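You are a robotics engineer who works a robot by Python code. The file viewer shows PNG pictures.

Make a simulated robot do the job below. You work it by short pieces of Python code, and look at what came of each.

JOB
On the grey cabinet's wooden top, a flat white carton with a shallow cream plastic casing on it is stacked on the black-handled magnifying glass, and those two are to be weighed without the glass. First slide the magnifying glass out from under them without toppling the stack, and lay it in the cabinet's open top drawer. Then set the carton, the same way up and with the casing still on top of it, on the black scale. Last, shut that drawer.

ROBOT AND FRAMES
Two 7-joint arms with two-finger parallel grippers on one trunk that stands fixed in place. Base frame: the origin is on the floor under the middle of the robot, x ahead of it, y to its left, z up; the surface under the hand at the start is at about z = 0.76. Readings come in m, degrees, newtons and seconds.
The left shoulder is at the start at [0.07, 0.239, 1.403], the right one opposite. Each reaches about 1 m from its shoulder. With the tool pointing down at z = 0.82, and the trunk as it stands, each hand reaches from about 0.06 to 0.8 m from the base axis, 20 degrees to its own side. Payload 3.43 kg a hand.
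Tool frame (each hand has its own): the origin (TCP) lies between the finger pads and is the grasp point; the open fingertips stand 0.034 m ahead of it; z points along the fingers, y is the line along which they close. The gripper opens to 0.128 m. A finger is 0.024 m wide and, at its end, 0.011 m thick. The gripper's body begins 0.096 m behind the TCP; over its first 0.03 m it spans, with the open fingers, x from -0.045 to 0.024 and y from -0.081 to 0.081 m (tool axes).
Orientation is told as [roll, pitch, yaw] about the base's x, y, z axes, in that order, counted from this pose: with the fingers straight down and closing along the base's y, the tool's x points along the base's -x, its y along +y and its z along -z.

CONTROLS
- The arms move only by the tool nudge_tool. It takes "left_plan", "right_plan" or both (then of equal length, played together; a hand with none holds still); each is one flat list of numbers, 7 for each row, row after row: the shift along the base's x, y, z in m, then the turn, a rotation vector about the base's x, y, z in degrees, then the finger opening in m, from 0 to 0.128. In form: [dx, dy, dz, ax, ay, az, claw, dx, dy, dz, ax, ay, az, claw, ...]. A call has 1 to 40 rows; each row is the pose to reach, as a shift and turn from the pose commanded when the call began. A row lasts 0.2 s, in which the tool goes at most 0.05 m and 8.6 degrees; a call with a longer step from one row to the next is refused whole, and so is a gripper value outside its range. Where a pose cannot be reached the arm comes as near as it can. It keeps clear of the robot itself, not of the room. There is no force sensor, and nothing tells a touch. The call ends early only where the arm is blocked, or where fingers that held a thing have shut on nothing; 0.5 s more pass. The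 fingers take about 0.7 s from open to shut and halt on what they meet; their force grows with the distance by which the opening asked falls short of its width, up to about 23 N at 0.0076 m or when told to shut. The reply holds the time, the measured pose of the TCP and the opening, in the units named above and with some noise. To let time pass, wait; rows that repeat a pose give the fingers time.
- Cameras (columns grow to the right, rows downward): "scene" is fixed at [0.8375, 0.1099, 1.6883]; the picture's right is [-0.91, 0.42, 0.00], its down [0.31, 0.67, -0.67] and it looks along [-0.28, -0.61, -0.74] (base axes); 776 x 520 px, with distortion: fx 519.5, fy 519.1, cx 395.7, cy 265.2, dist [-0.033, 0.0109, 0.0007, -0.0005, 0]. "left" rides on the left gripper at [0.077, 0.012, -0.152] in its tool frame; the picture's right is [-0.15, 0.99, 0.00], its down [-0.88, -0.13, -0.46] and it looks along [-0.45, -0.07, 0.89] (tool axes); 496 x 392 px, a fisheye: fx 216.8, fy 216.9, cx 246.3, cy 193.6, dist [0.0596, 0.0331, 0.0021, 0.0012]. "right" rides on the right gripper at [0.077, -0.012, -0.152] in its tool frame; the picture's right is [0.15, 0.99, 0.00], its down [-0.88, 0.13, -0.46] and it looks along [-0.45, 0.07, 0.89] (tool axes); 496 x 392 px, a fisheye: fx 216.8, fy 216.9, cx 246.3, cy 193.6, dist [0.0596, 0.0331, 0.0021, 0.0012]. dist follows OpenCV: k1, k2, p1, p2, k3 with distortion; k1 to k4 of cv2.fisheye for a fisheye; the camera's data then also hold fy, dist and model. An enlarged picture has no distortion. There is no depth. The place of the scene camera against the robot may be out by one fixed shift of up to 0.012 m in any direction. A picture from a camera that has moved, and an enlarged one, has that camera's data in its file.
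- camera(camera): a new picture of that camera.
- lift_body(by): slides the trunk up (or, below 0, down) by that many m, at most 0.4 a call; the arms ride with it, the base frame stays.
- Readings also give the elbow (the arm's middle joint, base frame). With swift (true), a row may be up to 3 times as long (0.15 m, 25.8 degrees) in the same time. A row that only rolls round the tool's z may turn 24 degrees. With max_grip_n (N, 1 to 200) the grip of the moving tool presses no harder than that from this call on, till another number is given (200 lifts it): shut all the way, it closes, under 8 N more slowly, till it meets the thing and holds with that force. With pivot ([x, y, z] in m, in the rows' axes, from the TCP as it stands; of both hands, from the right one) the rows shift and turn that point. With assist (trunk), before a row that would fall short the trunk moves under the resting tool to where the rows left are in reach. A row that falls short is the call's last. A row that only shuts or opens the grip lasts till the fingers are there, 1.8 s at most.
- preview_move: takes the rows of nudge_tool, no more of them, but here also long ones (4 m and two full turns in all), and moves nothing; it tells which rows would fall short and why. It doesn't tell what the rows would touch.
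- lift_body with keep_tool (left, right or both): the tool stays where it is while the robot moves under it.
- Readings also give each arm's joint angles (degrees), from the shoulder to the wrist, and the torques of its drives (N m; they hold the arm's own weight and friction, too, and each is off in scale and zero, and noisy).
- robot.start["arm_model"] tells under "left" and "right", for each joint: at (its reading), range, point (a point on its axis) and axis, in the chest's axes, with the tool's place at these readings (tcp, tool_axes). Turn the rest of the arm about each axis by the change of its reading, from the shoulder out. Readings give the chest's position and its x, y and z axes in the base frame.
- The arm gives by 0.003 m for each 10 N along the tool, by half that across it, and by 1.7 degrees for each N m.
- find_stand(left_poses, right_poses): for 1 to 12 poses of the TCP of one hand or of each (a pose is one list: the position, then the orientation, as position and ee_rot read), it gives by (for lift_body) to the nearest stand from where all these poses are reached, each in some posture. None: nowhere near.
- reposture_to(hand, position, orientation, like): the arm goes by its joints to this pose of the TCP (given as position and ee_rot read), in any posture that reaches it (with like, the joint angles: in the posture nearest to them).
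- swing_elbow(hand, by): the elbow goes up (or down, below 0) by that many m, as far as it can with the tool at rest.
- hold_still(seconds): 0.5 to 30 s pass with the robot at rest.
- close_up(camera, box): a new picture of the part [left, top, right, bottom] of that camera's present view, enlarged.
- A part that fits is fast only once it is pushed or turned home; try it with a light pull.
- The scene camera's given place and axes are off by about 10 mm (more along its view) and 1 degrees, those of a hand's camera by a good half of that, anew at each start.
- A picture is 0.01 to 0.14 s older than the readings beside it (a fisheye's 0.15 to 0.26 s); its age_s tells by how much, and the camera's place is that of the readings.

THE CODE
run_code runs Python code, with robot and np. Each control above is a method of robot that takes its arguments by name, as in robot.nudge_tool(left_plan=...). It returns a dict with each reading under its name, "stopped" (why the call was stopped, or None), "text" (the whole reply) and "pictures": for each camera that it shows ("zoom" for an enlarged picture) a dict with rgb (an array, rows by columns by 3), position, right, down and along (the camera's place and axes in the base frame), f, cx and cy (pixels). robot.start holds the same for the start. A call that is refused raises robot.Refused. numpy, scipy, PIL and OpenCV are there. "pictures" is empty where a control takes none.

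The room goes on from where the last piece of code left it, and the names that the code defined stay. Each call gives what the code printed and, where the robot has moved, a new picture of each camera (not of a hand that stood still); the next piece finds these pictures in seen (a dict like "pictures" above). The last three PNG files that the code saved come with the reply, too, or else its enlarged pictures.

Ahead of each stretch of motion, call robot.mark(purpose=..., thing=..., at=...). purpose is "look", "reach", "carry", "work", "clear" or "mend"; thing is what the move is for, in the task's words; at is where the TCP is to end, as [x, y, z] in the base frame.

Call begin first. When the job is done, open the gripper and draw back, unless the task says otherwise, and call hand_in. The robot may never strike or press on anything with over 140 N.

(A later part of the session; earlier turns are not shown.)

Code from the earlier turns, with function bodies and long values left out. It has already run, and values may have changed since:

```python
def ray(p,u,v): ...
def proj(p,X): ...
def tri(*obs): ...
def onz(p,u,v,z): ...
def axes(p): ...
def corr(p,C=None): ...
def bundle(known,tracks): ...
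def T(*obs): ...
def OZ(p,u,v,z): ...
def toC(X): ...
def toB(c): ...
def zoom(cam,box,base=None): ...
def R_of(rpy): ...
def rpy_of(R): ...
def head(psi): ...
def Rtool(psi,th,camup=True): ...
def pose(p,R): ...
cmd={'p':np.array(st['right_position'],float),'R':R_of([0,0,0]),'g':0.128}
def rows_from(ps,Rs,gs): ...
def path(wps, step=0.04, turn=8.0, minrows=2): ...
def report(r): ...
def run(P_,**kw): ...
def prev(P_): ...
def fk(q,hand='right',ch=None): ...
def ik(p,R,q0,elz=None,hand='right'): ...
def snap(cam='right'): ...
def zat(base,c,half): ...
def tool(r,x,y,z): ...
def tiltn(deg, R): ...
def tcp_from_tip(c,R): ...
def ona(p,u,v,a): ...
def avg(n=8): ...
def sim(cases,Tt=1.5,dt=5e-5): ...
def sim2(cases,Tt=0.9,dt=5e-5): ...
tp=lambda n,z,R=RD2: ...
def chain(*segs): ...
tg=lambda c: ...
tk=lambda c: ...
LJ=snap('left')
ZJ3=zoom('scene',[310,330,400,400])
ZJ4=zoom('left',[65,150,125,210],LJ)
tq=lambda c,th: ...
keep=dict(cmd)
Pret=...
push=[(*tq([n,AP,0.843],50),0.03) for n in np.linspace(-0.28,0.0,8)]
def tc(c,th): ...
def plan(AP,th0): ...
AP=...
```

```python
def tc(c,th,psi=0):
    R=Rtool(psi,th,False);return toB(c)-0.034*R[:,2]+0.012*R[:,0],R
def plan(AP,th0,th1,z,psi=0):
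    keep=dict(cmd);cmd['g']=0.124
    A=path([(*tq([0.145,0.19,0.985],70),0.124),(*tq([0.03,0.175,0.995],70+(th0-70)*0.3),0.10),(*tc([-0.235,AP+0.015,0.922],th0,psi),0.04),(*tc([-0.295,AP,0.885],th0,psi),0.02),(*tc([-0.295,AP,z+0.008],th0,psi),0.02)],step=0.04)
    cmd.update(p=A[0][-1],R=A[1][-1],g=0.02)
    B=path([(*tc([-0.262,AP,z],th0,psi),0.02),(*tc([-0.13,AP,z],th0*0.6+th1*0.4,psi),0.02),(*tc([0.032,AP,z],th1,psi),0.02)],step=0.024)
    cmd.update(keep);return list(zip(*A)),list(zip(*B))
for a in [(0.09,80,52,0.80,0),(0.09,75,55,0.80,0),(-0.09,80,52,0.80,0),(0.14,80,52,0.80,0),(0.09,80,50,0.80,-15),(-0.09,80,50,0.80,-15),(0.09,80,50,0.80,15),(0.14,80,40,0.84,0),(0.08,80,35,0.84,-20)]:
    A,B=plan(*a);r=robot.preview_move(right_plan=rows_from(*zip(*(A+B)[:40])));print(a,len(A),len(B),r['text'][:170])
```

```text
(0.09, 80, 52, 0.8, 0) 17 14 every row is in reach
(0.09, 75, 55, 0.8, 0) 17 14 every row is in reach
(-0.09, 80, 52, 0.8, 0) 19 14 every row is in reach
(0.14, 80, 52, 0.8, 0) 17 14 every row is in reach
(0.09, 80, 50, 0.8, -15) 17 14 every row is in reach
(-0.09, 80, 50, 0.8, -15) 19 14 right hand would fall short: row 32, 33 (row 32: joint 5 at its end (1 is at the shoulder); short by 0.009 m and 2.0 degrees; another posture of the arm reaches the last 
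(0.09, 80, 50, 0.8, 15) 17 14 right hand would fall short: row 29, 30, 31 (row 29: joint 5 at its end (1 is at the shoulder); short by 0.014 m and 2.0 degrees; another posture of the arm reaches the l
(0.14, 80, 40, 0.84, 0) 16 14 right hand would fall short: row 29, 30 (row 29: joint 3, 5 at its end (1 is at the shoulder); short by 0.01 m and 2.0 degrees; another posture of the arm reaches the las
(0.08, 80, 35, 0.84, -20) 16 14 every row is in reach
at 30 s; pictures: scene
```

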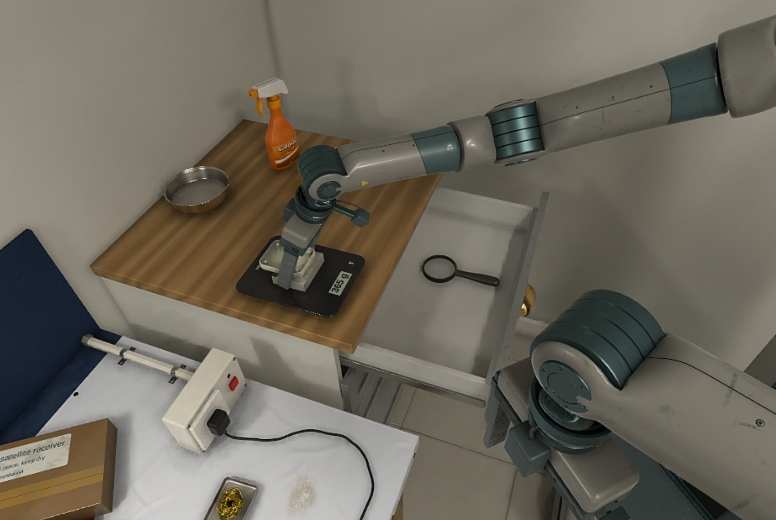

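```python
A,B=plan(0.09,76,52,0.795,0)
prev(tuple(zip(*(A+B))))
robot.mark(purpose='clear',thing='flat white carton with the casing on it',at=[float(v) for v in cmd['p']])
r=run(([cmd['p']],[cmd['R']],[0.124]),max_grip_n=200)
assert r['right_opening']>0.115
robot.mark(purpose='reach',thing="cabinet's top drawer",at=[float(v) for v in A[-1][0]])
rK=run(tuple(zip(*A)))
RK_=snap()
ZK1=zat(RK_,[-0.275,0.07,0.81],80)
ZK2=zoom('scene',[225,215,385,325])
```

```text
31 every row is in reach
t 31.0 stopped None | TCP C [0.1584 0.1892 0.9569] cmd [0.1584 0.19   0.9569] rot [0.0, -20.1, -44.9] open 0.1237
  q [45.5, 41.7, -29.0, 56.0, -144.4, 76.7, -137.9] tau [17.21, 13.84, 6.14, 6.0, -0.24, -0.5, 0.07] elbow C [-0.2012 -0.0135  1.1918] chest z 1.4033
t 35.1 stopped None | TCP C [-0.3162  0.0891  0.8321] cmd [-0.3149  0.09    0.8331] rot [-0.1, -13.8, -44.6] open 0.0209
  q [-10.6, 50.9, -34.8, 128.0, -162.5, 86.7, -84.6] tau [4.18, 14.65, 4.93, 7.48, -0.29, -0.15, 0.12] elbow C [-0.3692 -0.2455  1.1159] chest z 1.4013
at 35 s; pictures: scene, right, 159_zoom.png, 160_zoom.png
```

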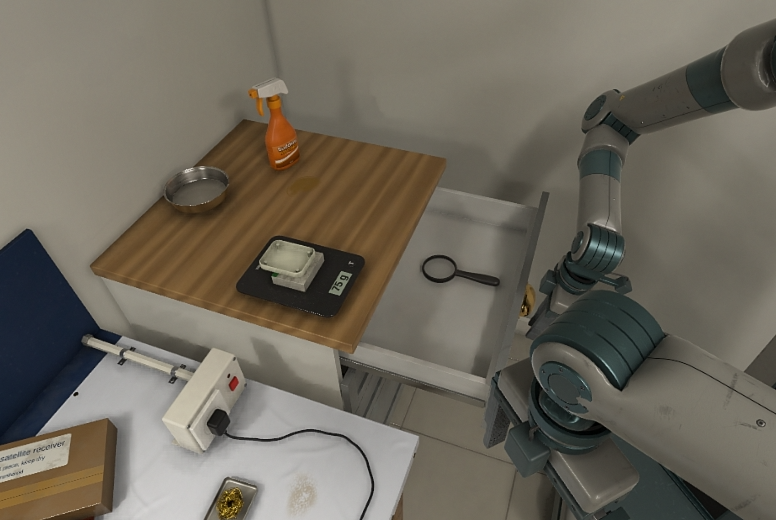

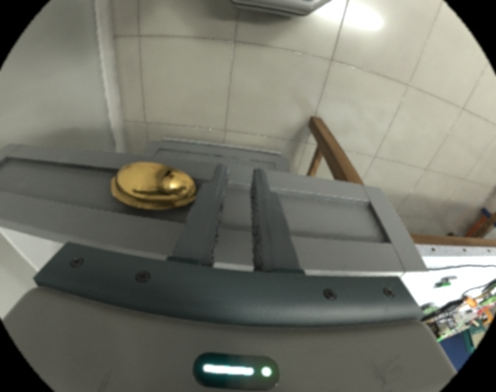

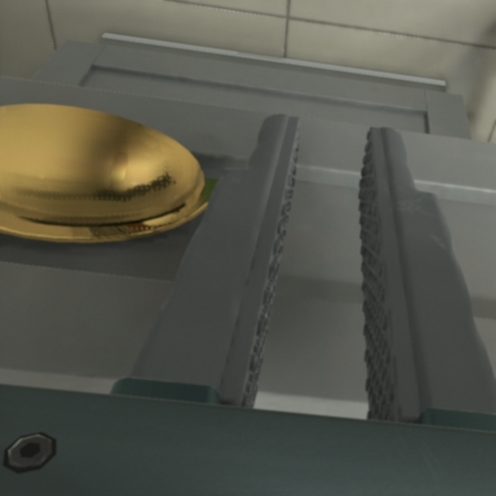

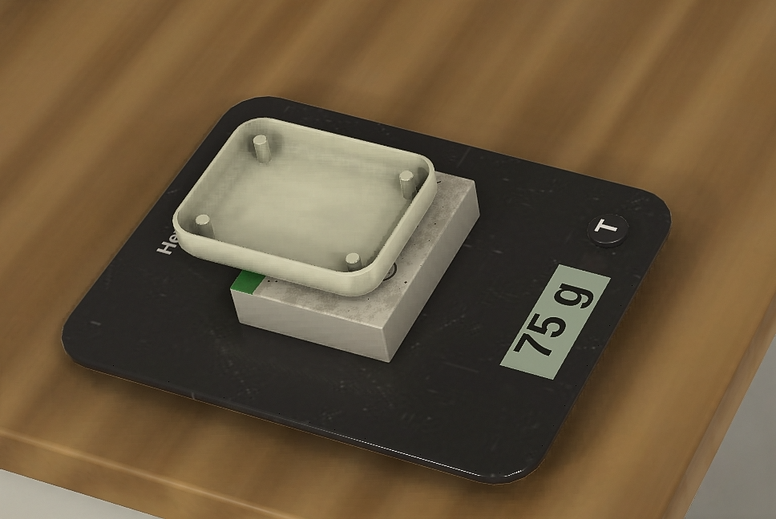

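```python
B=list(zip(*path([(*tc([-0.262,0.09,0.795],75),0.02),(*tc([-0.13,0.09,0.795],66),0.02),(*tc([0.022,0.09,0.795],52),0.02)],step=0.022)))+[(*tc([n,0.09,0.795],52),0.02) for n in (0.029,0.033)]
robot.mark(purpose='work',thing="cabinet's top drawer",at=[float(v) for v in B[-1][0]])
pv=robot.preview_move(right_plan=rows_from(*zip(*B)));print(pv['text'])
assert 'every row' in pv['text']
rL=run(tuple(zip(*B)))
print('corner',toC(tool(rL,-0.012,0,0.034)))
RL=snap()
ZL6=zoom('scene',[310,330,400,400])
ZL7=zoom('left',[65,150,125,210])
```

```text
every row is in reach
t 39.4 stopped None | TCP C [-0.0035  0.0915  0.8148] cmd [0.0026 0.09   0.8144] rot [0.2, -36.8, -45.0] open 0.0206
  q [69.2, 57.3, -131.1, 90.2, -163.1, 49.4, -45.3] tau [19.07, 13.13, 7.73, -11.35, -1.76, 3.88, -0.07] elbow C [-0.1654 -0.0857  1.2904] chest z 1.4015
corner [0.0265 0.0915 0.7948]
at 39 s; pictures: scene, right, 165_zoom.png, 166_zoom.png
```

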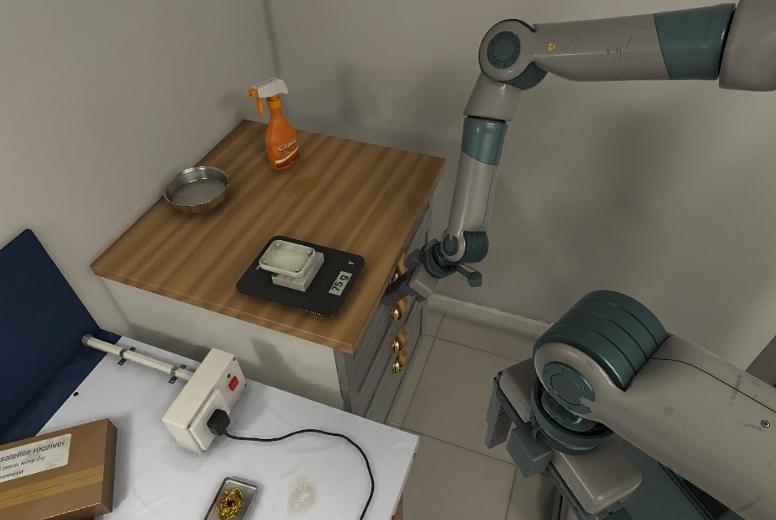

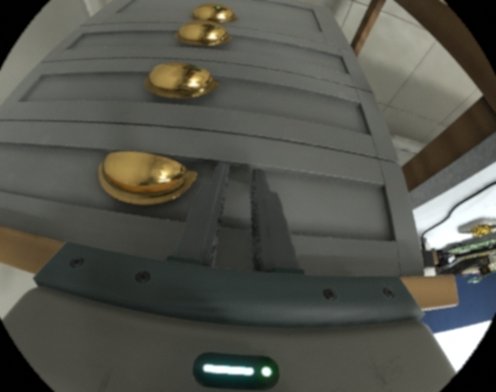

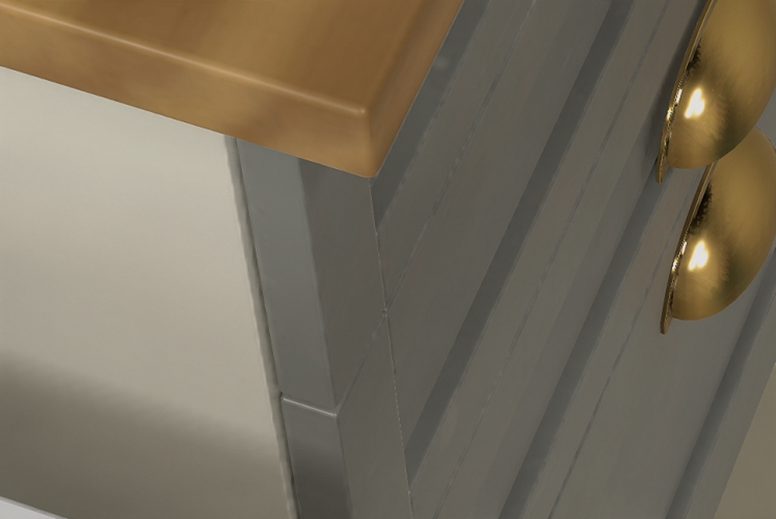

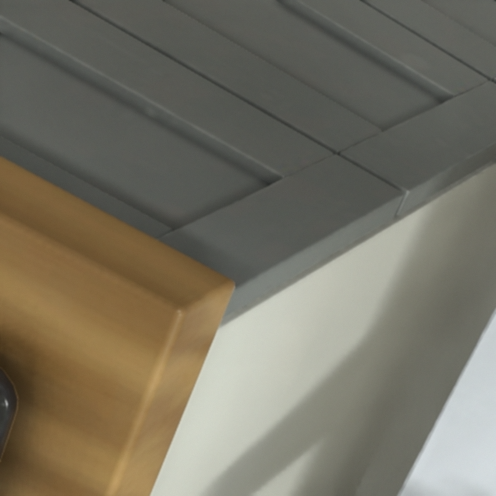

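```python
Pth=path([(*tc([-0.03,0.09,0.797],58),0.02),(*tc([-0.14,0.09,0.83],72),0.128)],step=0.035)
pv=robot.preview_move(right_plan=rows_from(*Pth));print(pv['text'])
robot.mark(purpose='clear',thing="cabinet's top drawer",at=[float(v) for v in Pth[0][-1]])
rM=run(Pth)
ZM1=zoom('scene',[310,330,400,400])
ZM2=zoom('scene',[225,215,385,325])
```

```text
every row is in reach
t 41.1 stopped None | TCP C [-0.1633  0.0916  0.8589] cmd [-0.1619  0.09    0.8586] rot [0.0, -18.0, -44.9] open 0.128
  q [67.3, 67.4, -120.2, 115.8, -147.5, 58.7, -58.7] tau [11.2, 7.57, 5.89, 2.67, -0.21, 0.04, 0.03] elbow C [-0.1826 -0.1576  1.313 ] chest z 1.4018
at 41 s; pictures: scene, right, 171_zoom.png, 172_zoom.png
```

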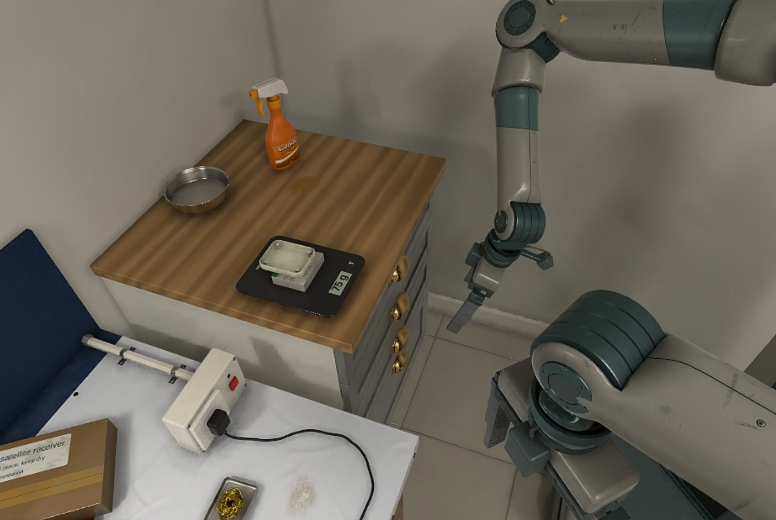

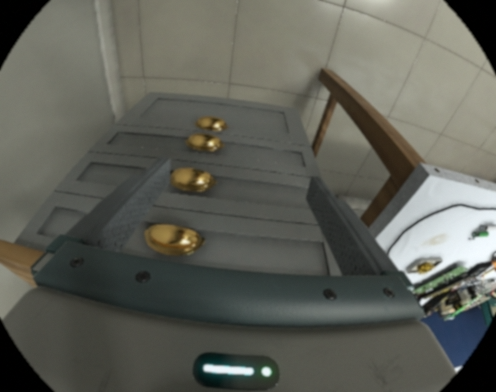

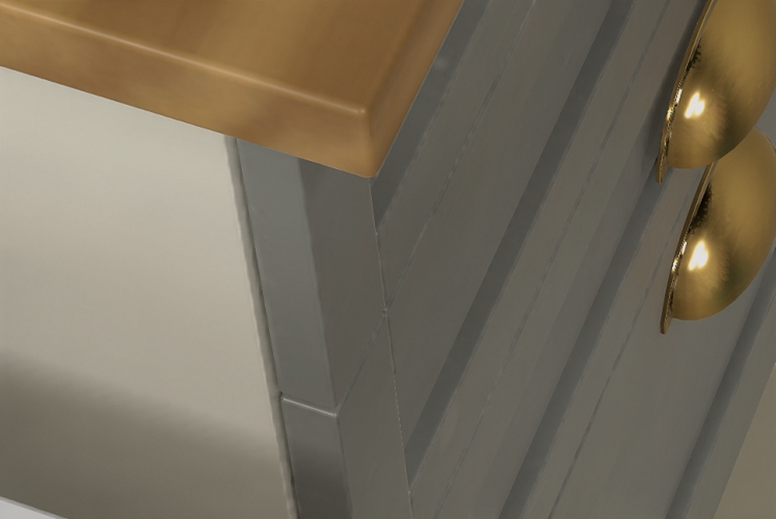

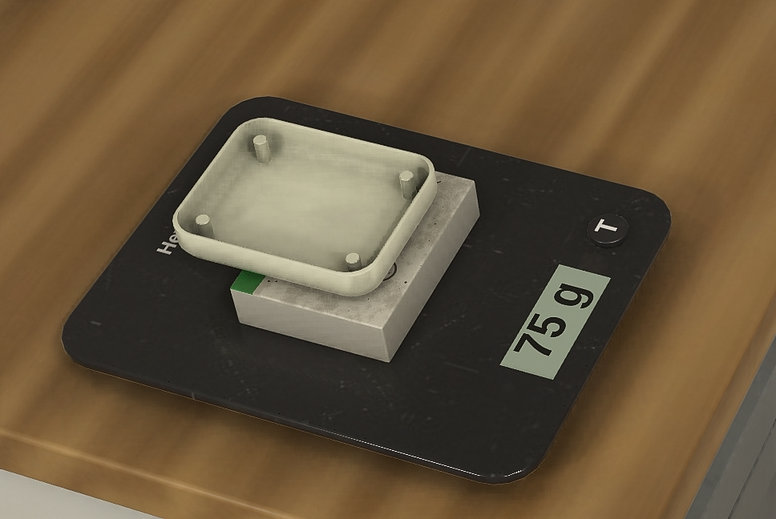

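Request:
hand_in()

```text
Handed in.
```

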